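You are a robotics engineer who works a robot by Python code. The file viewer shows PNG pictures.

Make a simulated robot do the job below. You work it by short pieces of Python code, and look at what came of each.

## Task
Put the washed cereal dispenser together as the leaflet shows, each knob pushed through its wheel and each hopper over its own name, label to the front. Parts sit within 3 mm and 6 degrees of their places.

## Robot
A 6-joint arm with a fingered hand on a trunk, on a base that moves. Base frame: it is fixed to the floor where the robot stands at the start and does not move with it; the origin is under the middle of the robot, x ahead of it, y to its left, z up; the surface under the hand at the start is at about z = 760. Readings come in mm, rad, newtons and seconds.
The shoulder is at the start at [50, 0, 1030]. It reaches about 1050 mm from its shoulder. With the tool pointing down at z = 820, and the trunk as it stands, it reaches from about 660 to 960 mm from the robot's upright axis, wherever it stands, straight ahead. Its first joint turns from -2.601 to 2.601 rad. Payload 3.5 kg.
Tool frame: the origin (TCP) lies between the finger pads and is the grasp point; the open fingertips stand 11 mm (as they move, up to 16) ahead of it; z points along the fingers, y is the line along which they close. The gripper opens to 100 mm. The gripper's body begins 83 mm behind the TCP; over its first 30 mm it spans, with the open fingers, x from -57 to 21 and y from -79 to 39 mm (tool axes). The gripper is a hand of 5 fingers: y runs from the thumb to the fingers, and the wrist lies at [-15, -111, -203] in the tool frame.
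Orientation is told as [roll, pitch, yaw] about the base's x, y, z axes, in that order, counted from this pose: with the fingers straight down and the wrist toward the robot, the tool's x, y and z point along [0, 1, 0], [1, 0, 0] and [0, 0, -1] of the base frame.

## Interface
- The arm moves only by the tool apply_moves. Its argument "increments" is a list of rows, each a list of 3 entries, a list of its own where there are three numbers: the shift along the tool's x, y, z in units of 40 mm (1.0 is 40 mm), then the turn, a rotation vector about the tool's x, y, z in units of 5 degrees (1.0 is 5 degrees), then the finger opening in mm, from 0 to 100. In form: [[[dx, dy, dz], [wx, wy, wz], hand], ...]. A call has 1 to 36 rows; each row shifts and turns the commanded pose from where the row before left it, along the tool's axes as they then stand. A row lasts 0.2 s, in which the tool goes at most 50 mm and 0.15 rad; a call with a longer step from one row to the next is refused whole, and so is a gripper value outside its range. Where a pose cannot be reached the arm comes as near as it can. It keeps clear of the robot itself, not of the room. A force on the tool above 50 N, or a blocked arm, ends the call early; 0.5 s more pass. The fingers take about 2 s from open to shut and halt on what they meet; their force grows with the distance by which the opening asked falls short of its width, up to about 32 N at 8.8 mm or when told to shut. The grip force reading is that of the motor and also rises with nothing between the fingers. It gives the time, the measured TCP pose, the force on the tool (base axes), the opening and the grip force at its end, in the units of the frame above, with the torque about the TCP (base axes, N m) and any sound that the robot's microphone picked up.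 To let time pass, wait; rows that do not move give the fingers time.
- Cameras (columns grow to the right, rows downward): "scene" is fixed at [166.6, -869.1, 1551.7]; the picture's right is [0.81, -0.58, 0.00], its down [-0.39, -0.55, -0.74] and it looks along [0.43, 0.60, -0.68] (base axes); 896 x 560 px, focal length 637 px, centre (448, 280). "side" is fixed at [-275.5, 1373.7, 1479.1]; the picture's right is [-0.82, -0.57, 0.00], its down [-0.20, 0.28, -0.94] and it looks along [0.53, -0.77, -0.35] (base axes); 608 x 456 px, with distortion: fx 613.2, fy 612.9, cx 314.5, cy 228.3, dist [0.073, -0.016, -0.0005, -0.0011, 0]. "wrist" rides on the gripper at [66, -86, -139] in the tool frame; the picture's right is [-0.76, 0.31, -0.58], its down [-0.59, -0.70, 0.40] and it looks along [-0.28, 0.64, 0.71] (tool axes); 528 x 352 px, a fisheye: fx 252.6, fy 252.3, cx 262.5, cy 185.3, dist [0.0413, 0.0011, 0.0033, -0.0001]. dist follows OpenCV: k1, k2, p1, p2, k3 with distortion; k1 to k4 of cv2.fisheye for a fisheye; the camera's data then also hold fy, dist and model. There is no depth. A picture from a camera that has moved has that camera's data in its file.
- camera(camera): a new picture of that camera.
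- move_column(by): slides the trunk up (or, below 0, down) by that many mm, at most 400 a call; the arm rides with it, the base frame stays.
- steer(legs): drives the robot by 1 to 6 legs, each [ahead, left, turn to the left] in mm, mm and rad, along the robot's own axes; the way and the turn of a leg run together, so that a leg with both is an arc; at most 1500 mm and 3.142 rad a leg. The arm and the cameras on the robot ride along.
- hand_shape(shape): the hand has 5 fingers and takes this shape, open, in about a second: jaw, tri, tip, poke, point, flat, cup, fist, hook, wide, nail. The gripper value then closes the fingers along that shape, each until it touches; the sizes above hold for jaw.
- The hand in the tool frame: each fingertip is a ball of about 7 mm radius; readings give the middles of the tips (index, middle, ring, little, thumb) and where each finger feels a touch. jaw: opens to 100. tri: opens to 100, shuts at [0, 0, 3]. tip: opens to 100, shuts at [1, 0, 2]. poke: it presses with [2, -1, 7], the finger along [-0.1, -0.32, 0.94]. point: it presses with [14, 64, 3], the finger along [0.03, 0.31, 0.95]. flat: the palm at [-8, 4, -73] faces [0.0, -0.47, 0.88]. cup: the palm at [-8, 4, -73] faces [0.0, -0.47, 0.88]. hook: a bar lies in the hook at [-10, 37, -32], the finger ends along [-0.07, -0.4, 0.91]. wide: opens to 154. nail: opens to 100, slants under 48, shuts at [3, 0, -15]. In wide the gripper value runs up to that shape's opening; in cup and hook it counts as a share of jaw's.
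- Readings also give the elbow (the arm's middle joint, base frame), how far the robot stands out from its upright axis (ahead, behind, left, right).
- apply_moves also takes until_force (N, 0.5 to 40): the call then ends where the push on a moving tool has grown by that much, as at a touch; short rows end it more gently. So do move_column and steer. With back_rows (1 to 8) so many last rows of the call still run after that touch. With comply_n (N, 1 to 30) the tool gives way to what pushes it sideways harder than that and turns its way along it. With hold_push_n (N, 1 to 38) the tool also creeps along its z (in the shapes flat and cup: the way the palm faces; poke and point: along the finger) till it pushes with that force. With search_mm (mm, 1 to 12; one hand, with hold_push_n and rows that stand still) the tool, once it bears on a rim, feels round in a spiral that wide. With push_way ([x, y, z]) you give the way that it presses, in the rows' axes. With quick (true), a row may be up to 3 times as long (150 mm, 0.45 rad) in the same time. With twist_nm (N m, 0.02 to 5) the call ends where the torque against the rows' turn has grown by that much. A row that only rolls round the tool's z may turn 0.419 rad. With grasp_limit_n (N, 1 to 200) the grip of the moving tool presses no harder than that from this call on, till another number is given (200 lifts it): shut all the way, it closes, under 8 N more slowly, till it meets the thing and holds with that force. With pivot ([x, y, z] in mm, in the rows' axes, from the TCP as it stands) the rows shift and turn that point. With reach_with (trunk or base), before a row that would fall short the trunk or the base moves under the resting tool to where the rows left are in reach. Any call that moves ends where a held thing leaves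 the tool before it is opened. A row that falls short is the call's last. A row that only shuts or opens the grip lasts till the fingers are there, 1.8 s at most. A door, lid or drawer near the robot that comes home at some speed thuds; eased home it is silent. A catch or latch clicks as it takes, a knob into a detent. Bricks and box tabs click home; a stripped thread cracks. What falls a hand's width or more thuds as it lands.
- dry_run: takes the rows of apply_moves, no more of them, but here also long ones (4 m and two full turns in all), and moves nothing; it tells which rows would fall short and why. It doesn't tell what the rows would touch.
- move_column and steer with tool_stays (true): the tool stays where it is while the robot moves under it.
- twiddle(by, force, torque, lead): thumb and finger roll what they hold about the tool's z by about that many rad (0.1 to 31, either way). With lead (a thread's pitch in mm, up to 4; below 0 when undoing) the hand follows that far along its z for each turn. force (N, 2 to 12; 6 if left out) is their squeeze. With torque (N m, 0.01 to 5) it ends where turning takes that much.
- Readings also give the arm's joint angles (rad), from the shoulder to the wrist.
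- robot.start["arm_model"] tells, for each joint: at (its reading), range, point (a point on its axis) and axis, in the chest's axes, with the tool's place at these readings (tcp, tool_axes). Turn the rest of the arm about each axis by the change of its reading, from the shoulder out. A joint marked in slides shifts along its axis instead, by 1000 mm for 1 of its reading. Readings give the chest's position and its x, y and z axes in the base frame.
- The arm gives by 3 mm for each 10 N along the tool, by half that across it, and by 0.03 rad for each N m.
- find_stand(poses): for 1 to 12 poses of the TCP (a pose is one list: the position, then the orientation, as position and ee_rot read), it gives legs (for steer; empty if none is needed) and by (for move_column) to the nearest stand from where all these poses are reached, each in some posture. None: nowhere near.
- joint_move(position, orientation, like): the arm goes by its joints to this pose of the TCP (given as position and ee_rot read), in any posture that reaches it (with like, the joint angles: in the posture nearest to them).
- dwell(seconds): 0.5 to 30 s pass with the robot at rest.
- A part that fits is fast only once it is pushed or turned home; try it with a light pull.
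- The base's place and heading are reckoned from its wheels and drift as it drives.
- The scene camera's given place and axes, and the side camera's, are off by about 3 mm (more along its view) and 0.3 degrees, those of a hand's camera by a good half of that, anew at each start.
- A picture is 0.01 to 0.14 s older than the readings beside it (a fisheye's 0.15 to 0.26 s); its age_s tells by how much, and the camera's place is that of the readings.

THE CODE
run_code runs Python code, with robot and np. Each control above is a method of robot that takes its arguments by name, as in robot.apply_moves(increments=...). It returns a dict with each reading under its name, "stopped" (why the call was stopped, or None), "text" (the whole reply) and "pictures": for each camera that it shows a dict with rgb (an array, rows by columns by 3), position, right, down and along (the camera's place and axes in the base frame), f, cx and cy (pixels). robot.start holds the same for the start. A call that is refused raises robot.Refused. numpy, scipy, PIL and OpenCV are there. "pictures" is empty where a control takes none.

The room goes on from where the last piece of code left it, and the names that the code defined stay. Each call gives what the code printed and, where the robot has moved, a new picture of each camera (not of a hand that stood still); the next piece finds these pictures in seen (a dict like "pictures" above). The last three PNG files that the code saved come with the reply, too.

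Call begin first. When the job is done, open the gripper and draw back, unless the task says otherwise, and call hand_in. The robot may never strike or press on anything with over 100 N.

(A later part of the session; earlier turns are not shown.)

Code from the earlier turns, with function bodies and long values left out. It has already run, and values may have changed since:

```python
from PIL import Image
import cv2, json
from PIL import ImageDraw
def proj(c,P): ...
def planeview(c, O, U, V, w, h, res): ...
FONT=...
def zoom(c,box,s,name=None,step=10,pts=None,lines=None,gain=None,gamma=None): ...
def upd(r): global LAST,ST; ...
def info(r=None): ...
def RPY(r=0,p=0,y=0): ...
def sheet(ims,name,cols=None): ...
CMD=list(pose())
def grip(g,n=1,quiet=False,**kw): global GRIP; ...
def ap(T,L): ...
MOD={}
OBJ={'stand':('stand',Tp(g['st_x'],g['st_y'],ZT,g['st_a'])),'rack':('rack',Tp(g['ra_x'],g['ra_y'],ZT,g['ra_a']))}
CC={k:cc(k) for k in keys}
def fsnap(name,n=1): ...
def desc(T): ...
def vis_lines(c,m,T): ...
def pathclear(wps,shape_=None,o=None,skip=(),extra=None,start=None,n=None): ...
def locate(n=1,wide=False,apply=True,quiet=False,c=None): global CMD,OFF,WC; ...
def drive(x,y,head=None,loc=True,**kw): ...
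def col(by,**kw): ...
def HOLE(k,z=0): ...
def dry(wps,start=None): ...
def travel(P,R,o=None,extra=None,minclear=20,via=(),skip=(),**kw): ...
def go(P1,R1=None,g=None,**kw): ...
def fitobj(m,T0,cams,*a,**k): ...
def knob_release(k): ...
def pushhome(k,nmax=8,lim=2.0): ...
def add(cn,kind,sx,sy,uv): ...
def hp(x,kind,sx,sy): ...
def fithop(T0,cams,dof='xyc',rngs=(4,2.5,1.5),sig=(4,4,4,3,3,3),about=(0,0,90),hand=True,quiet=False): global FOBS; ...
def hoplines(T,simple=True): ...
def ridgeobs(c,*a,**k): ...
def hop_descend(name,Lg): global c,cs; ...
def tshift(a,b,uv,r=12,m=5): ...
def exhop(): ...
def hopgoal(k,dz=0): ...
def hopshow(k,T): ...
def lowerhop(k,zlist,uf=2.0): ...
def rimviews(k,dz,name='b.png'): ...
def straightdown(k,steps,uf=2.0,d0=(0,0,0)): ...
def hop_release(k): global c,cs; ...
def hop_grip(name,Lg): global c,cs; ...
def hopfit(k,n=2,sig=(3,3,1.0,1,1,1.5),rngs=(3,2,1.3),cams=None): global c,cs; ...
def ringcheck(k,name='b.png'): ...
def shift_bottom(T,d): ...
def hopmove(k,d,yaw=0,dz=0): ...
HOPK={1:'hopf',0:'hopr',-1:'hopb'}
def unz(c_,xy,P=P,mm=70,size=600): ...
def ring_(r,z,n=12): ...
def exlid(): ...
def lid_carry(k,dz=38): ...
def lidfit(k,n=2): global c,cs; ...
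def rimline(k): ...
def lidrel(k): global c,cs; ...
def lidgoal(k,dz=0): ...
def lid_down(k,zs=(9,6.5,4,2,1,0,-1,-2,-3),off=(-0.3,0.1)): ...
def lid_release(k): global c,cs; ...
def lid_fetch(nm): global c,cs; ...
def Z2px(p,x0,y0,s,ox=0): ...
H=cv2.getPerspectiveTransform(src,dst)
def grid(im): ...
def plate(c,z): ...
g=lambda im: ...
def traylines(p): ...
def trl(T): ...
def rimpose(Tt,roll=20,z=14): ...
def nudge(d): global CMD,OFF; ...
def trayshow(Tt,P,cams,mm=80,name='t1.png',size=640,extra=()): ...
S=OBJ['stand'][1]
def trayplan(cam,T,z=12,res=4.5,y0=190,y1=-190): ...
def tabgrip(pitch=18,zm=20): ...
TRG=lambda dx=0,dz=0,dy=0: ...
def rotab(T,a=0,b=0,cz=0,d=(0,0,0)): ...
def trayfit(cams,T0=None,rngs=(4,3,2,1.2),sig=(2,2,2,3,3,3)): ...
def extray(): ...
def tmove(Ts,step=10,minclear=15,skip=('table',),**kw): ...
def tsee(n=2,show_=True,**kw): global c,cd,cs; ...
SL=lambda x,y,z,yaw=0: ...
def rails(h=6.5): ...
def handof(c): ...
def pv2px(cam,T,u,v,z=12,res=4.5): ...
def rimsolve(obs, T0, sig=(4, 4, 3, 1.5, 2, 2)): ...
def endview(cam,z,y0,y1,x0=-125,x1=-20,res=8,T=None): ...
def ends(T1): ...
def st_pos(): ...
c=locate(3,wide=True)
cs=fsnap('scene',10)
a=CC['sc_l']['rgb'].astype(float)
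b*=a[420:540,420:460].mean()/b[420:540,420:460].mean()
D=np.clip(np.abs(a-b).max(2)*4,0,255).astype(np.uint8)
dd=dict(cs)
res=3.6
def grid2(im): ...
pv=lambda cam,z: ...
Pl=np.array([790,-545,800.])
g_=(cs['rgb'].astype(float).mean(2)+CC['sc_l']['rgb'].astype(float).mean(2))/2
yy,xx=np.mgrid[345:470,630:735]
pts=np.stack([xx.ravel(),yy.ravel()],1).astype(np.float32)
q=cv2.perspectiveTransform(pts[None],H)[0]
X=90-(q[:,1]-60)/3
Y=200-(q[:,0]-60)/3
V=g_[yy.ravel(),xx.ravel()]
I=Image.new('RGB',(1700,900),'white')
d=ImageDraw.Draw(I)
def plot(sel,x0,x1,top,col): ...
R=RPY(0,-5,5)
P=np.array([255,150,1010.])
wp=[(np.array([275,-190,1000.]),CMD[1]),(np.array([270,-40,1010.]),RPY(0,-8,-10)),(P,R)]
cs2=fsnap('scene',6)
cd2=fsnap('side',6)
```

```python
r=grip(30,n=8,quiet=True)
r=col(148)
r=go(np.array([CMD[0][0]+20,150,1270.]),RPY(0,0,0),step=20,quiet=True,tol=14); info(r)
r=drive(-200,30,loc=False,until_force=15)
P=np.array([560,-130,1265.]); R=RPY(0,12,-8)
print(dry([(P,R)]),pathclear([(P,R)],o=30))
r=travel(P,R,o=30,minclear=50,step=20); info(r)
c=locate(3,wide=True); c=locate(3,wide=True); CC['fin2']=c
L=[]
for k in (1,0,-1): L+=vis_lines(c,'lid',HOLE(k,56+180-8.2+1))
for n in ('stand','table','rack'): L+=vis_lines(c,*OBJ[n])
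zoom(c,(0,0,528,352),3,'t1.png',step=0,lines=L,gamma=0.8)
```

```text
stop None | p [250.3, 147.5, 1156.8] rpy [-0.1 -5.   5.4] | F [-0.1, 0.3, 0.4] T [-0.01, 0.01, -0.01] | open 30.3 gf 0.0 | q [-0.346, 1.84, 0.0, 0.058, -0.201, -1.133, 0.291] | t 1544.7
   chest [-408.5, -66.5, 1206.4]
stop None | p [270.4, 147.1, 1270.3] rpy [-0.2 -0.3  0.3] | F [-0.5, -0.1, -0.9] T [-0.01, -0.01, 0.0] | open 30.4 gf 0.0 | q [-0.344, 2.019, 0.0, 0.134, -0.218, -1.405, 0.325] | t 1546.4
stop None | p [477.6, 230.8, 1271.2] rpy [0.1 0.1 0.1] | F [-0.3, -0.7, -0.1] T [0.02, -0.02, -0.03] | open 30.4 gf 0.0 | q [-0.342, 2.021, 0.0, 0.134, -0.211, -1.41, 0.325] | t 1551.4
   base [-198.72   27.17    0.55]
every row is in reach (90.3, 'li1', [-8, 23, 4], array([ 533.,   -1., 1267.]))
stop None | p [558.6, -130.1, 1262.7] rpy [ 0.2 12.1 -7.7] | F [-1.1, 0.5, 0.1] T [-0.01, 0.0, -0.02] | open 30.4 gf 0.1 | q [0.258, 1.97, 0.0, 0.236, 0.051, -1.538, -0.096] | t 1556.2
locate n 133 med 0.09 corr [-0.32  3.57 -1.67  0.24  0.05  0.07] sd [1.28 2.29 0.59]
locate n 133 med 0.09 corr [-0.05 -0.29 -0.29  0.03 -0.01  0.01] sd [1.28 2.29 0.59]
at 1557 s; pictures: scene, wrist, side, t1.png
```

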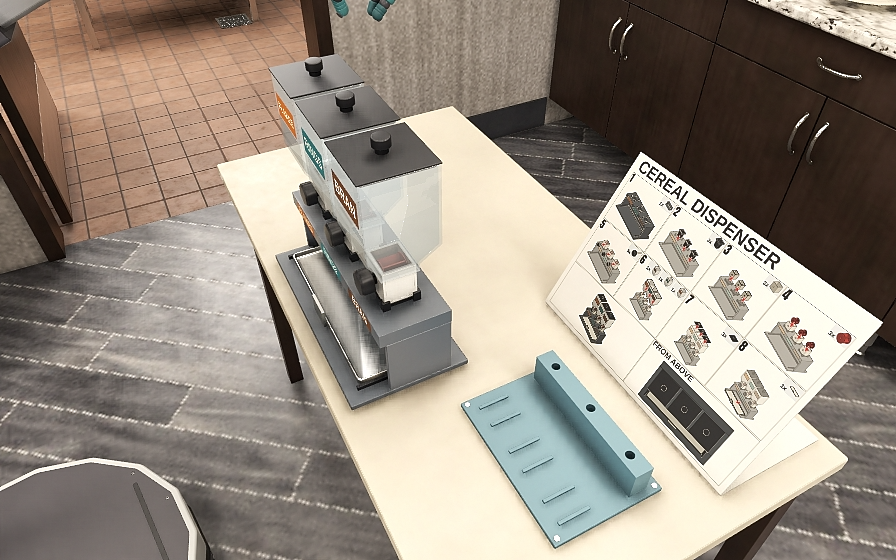

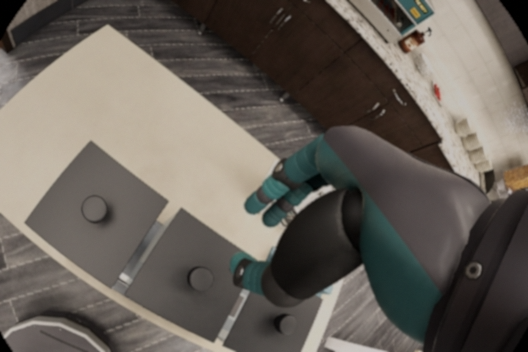

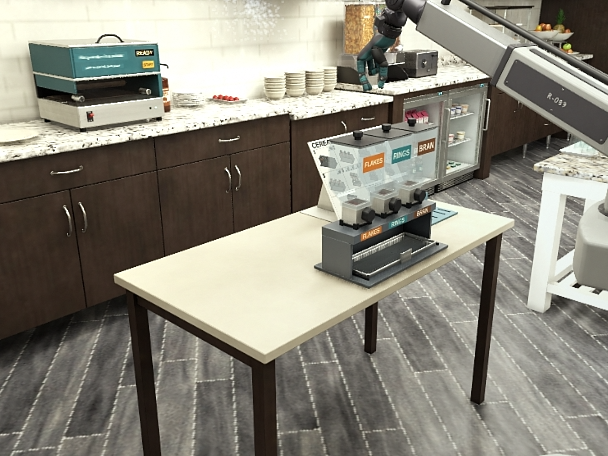

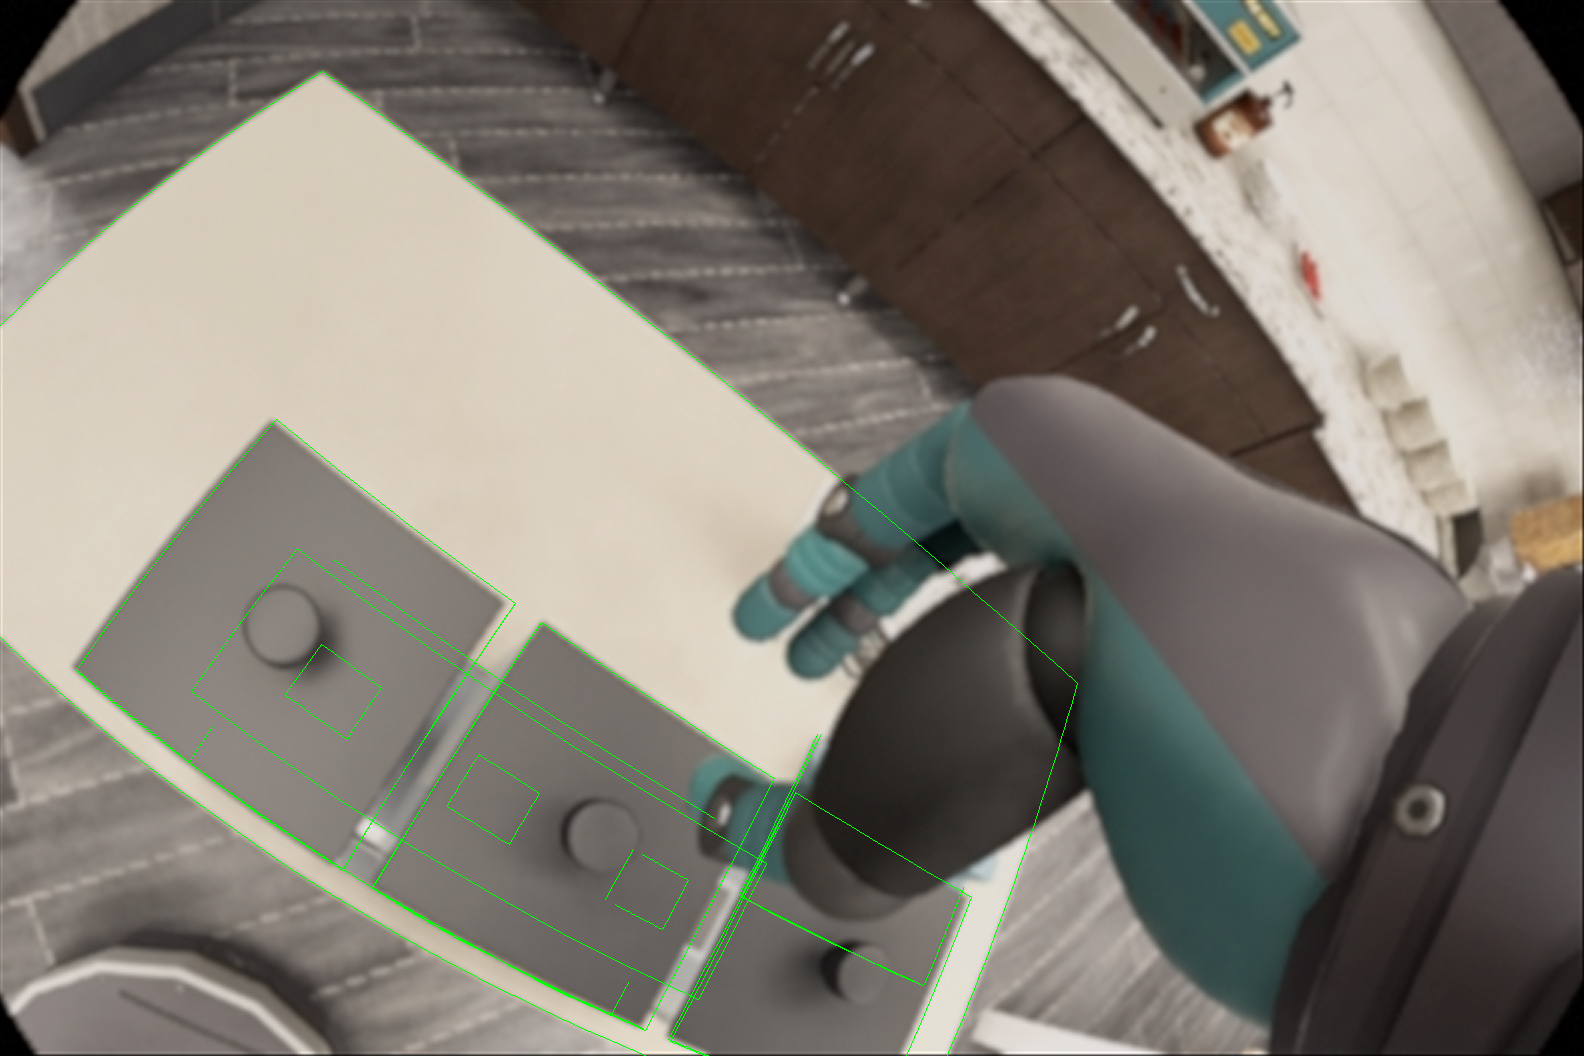

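```python
print([np.round(l[:,2].mean(),1) for l in map(np.array,MOD['lid'].lines)],[np.round(np.abs(np.array(l))[:,0].max(),1) for l in MOD['lid'].lines])
zl=197.41-0.5+180-8.2+max(np.array(l)[:,2].mean() for l in MOD['lid'].lines if np.abs(np.array(l))[:,0].max()>50)+1; print(zl)
cs=fsnap('scene',10)
res=4.2
def lidplan(cam,z):
    im=planeview(cam,ap(S,[75,200,z]),-S[:3,1],-S[:3,0],400,150,res); I=Image.fromarray((255*(im/255.)**0.8).astype(np.uint8)); d=ImageDraw.Draw(I)
    for k in (1,0,-1):
        for s in (1,-1):
            u=(200-(125*k+s*hw))*res
            for v in range(0,I.height,90): d.line([(u,v),(u,v+16)],fill=(255,0,255))
    for s in (1,-1):
        v=(75-s*hw)*res
        for u in range(0,I.width,90): d.line([(u,v),(u+16,v)],fill=(255,0,255))
    return I
hw=max(np.abs(np.array(l))[:,0].max() for l in MOD['lid'].lines); print(hw)
sheet([lidplan(c,zl),lidplan(cs,zl)],'t1.png',1)
def edges_y(cam,z,xs=(-40,40),ys=(200,-200)):
    im=planeview(cam,ap(S,[xs[1],ys[0],z]),-S[:3,1],-S[:3,0],ys[0]-ys[1],xs[1]-xs[0],5).astype(float).mean(2); p=np.median(im,0); g=np.gradient(cv2.GaussianBlur(p[None],(0,0),2)[0]); out=[]
    for k in (1,0,-1):
        for s in (1,-1):
            i0=int((ys[0]-(125*k+s*hw))*5); w=np.arange(i0-24,i0+25); i=w[np.argmax(-s*g[w])]; out.append(round(ys[0]-i/5-(125*k+s*hw),1))
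    return out
print('wrist',edges_y(c,zl,(-50,-10)),edges_y(c,zl,(20,50)))
print('scene',edges_y(cs,zl,(-45,-20)),edges_y(cs,zl,(20,45)))
```

```text
[np.float64(10.4), np.float64(8.2), np.float64(0.8)] [np.float64(56.6), np.float64(56.6), np.float64(50.0)]
380.10999999999996
56.6
wrist [np.float64(2.2), np.float64(2.8), np.float64(1.8), np.float64(2.2), np.float64(3.4), np.float64(4.8)] [np.float64(2.0), np.float64(3.0), np.float64(0.8), np.float64(4.8), np.float64(-3.8), np.float64(3.2)]
scene [np.float64(-1.4), np.float64(-0.2), np.float64(0.6), np.float64(-1.8), np.float64(1.8), np.float64(-0.0)] [np.float64(-1.8), np.float64(-0.6), np.float64(-0.0), np.float64(-2.8), np.float64(1.2), np.float64(-1.0)]
at 1557 s; pictures: t1.png
```

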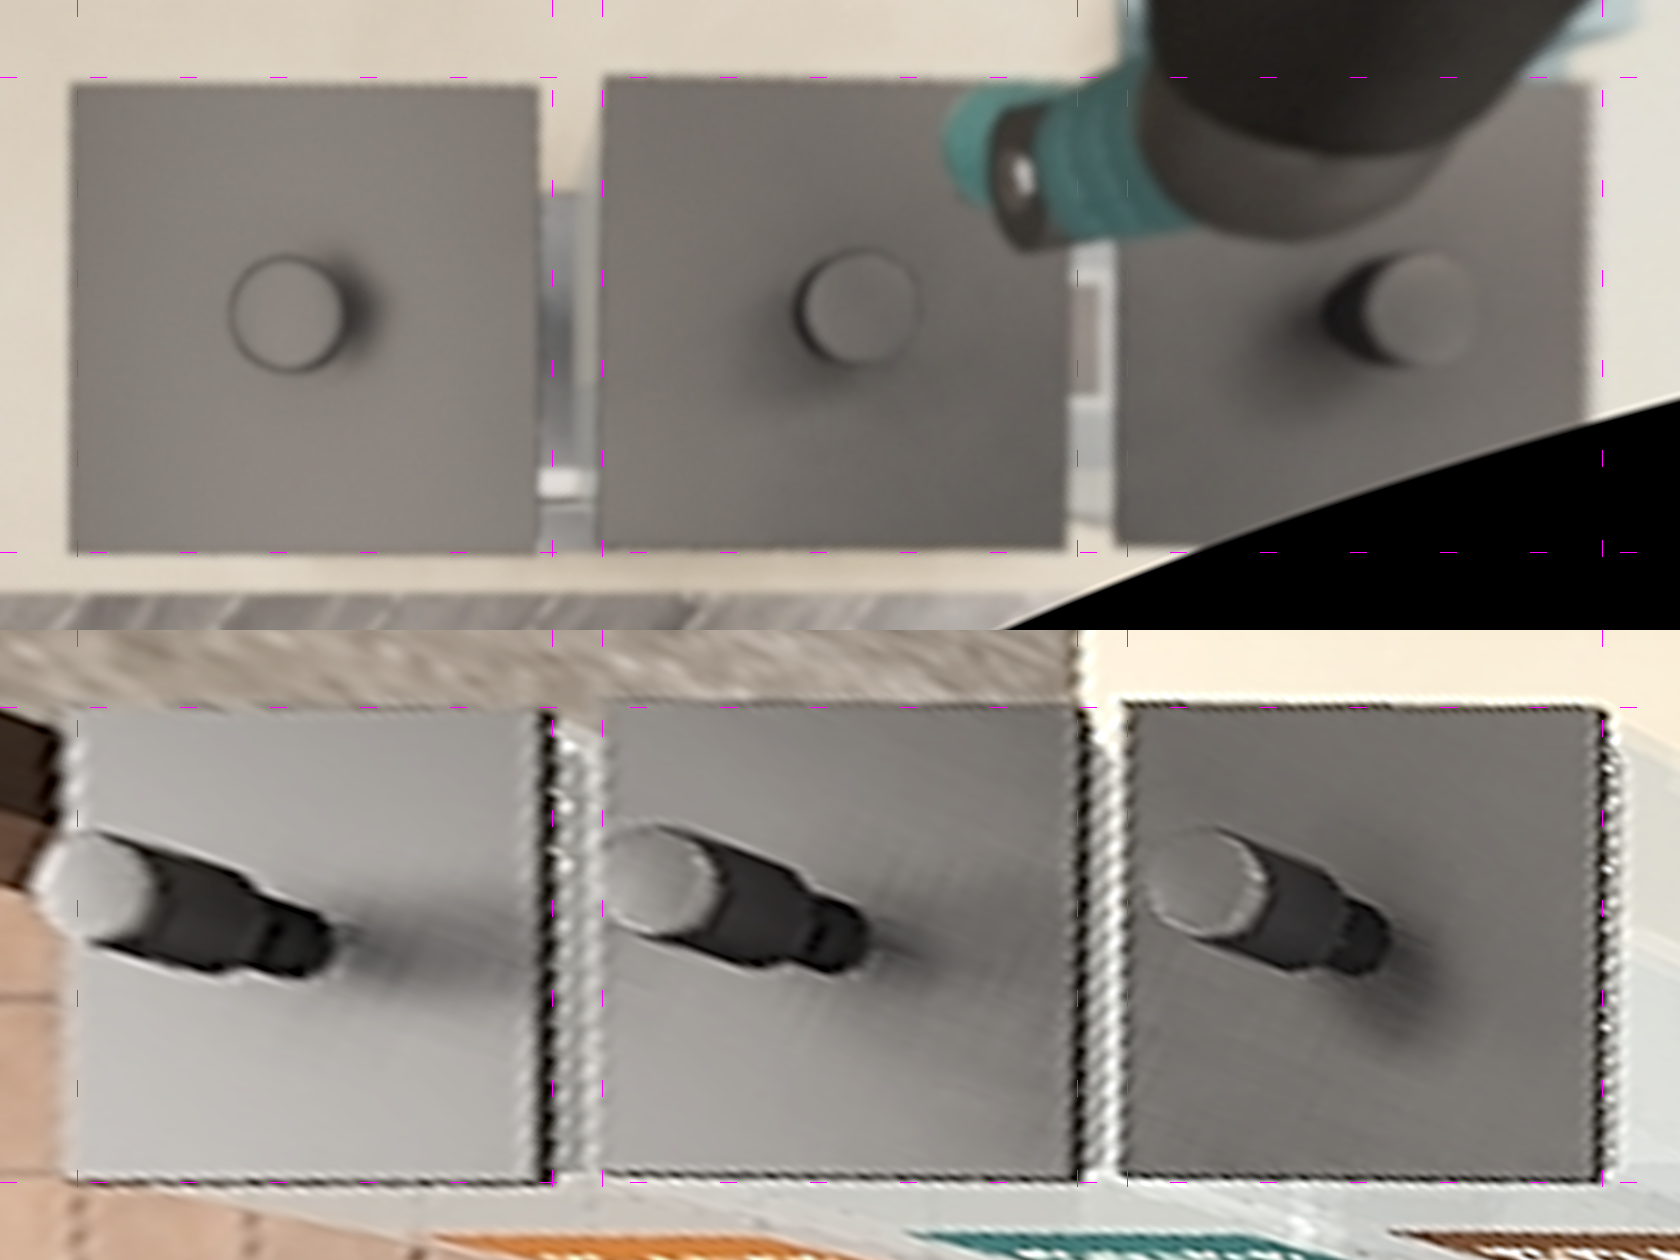

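```python
R=RPY(0,0,0); P=np.array([480,180,1275.])
print(dry([(P,R)]),pathclear([(P,R)],o=30))
r=travel(P,R,o=30,minclear=50,step=20); info(r)
r=drive(-390,20,loc=False,until_force=15)
r=grip(100,n=8)
r=upd(robot.dwell(seconds=2))
cs3=fsnap('scene',8)
a=CC['sc_f']['rgb'].astype(float); b=cs3['rgb'].astype(float); b*=a[420:540,420:460].mean()/b[420:540,420:460].mean()
dd=dict(cs3); dd['rgb']=np.dstack([np.clip(np.abs(a-b).max(2)*4,0,255).astype(np.uint8)]*3)
sheet([zoom(cs3,(255,45,485,420),2.4,step=0),zoom(dd,(255,45,485,420),2.4,step=0),zoom(fsnap('side',6),(305,110,460,300),4.7,step=0)],'t1.png',3)
```

```text
every row is in reach (90.3, 'li1', [8, 22, 4], array([ 533.,  -24., 1267.]))
stop None | p [475.4, 174.5, 1275.4] rpy [-0.3  0.2  0. ] | F [0.0, -0.6, -0.2] T [0.02, 0.0, -0.02] | open 30.4 gf 0.1 | q [-0.246, 2.042, 0.0, 0.12, -0.161, -1.419, 0.234] | t 1561.5
stop None | p [276.4, 167.7, 1274.2] rpy [-0.3  0.2  0. ] | F [1.0, -0.3, 0.3] T [-0.01, -0.01, -0.04] | open 30.4 gf 0.0 | q [-0.246, 2.04, 0.0, 0.12, -0.161, -1.417, 0.236] | t 1566.1
   base [-397.77   19.26    0.82]
stop None | p [276.4, 167.5, 1274.3] rpy [-0.3  0.2  0. ] | F [0.1, 0.1, 0.9] T [0.0, 0.02, -0.02] | open 99.3 gf 0.0 | q [-0.246, 2.04, 0.0, 0.12, -0.161, -1.417, 0.236] | t 1569.0
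   tips [[8.1, 55.9, -0.3], [-8.1, 56.2, 3.9], [-22.9, -15.6, -41.4], [-34.5, -16.3, -48.4], [-0.1, -58.4, 2.9]]
at 1571 s; pictures: scene, wrist, side
```

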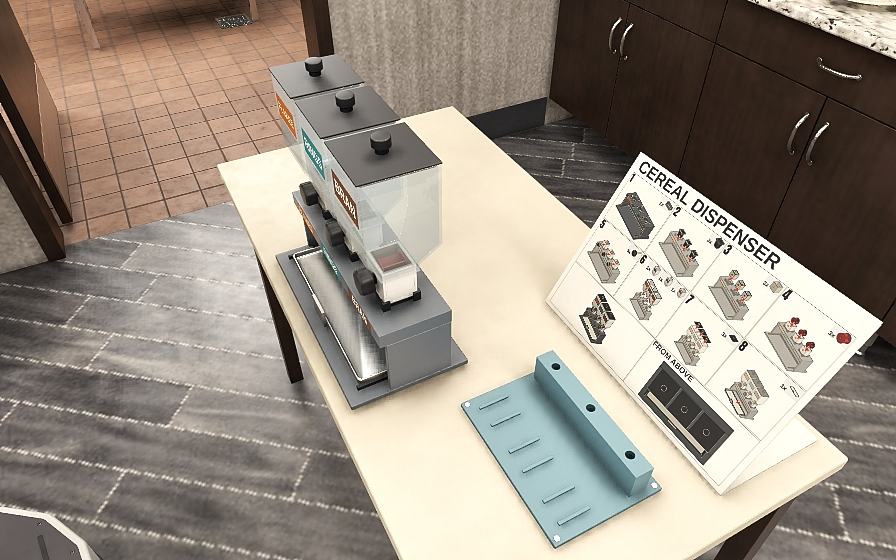

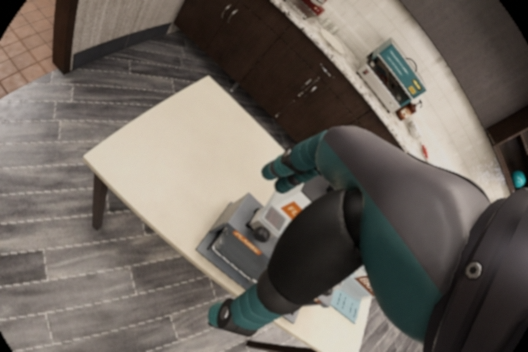

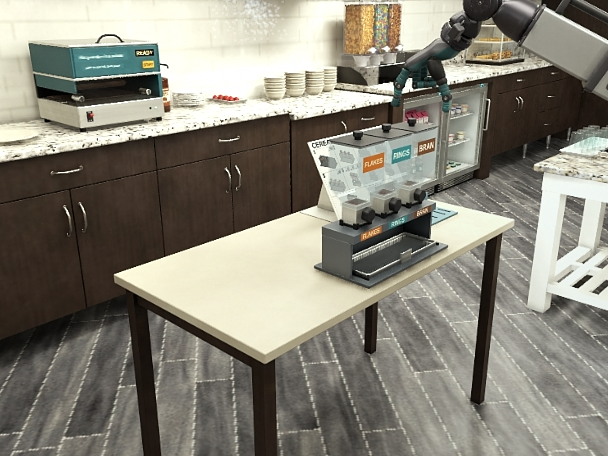

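Request:
hand_in()

```text
Handed in.
```

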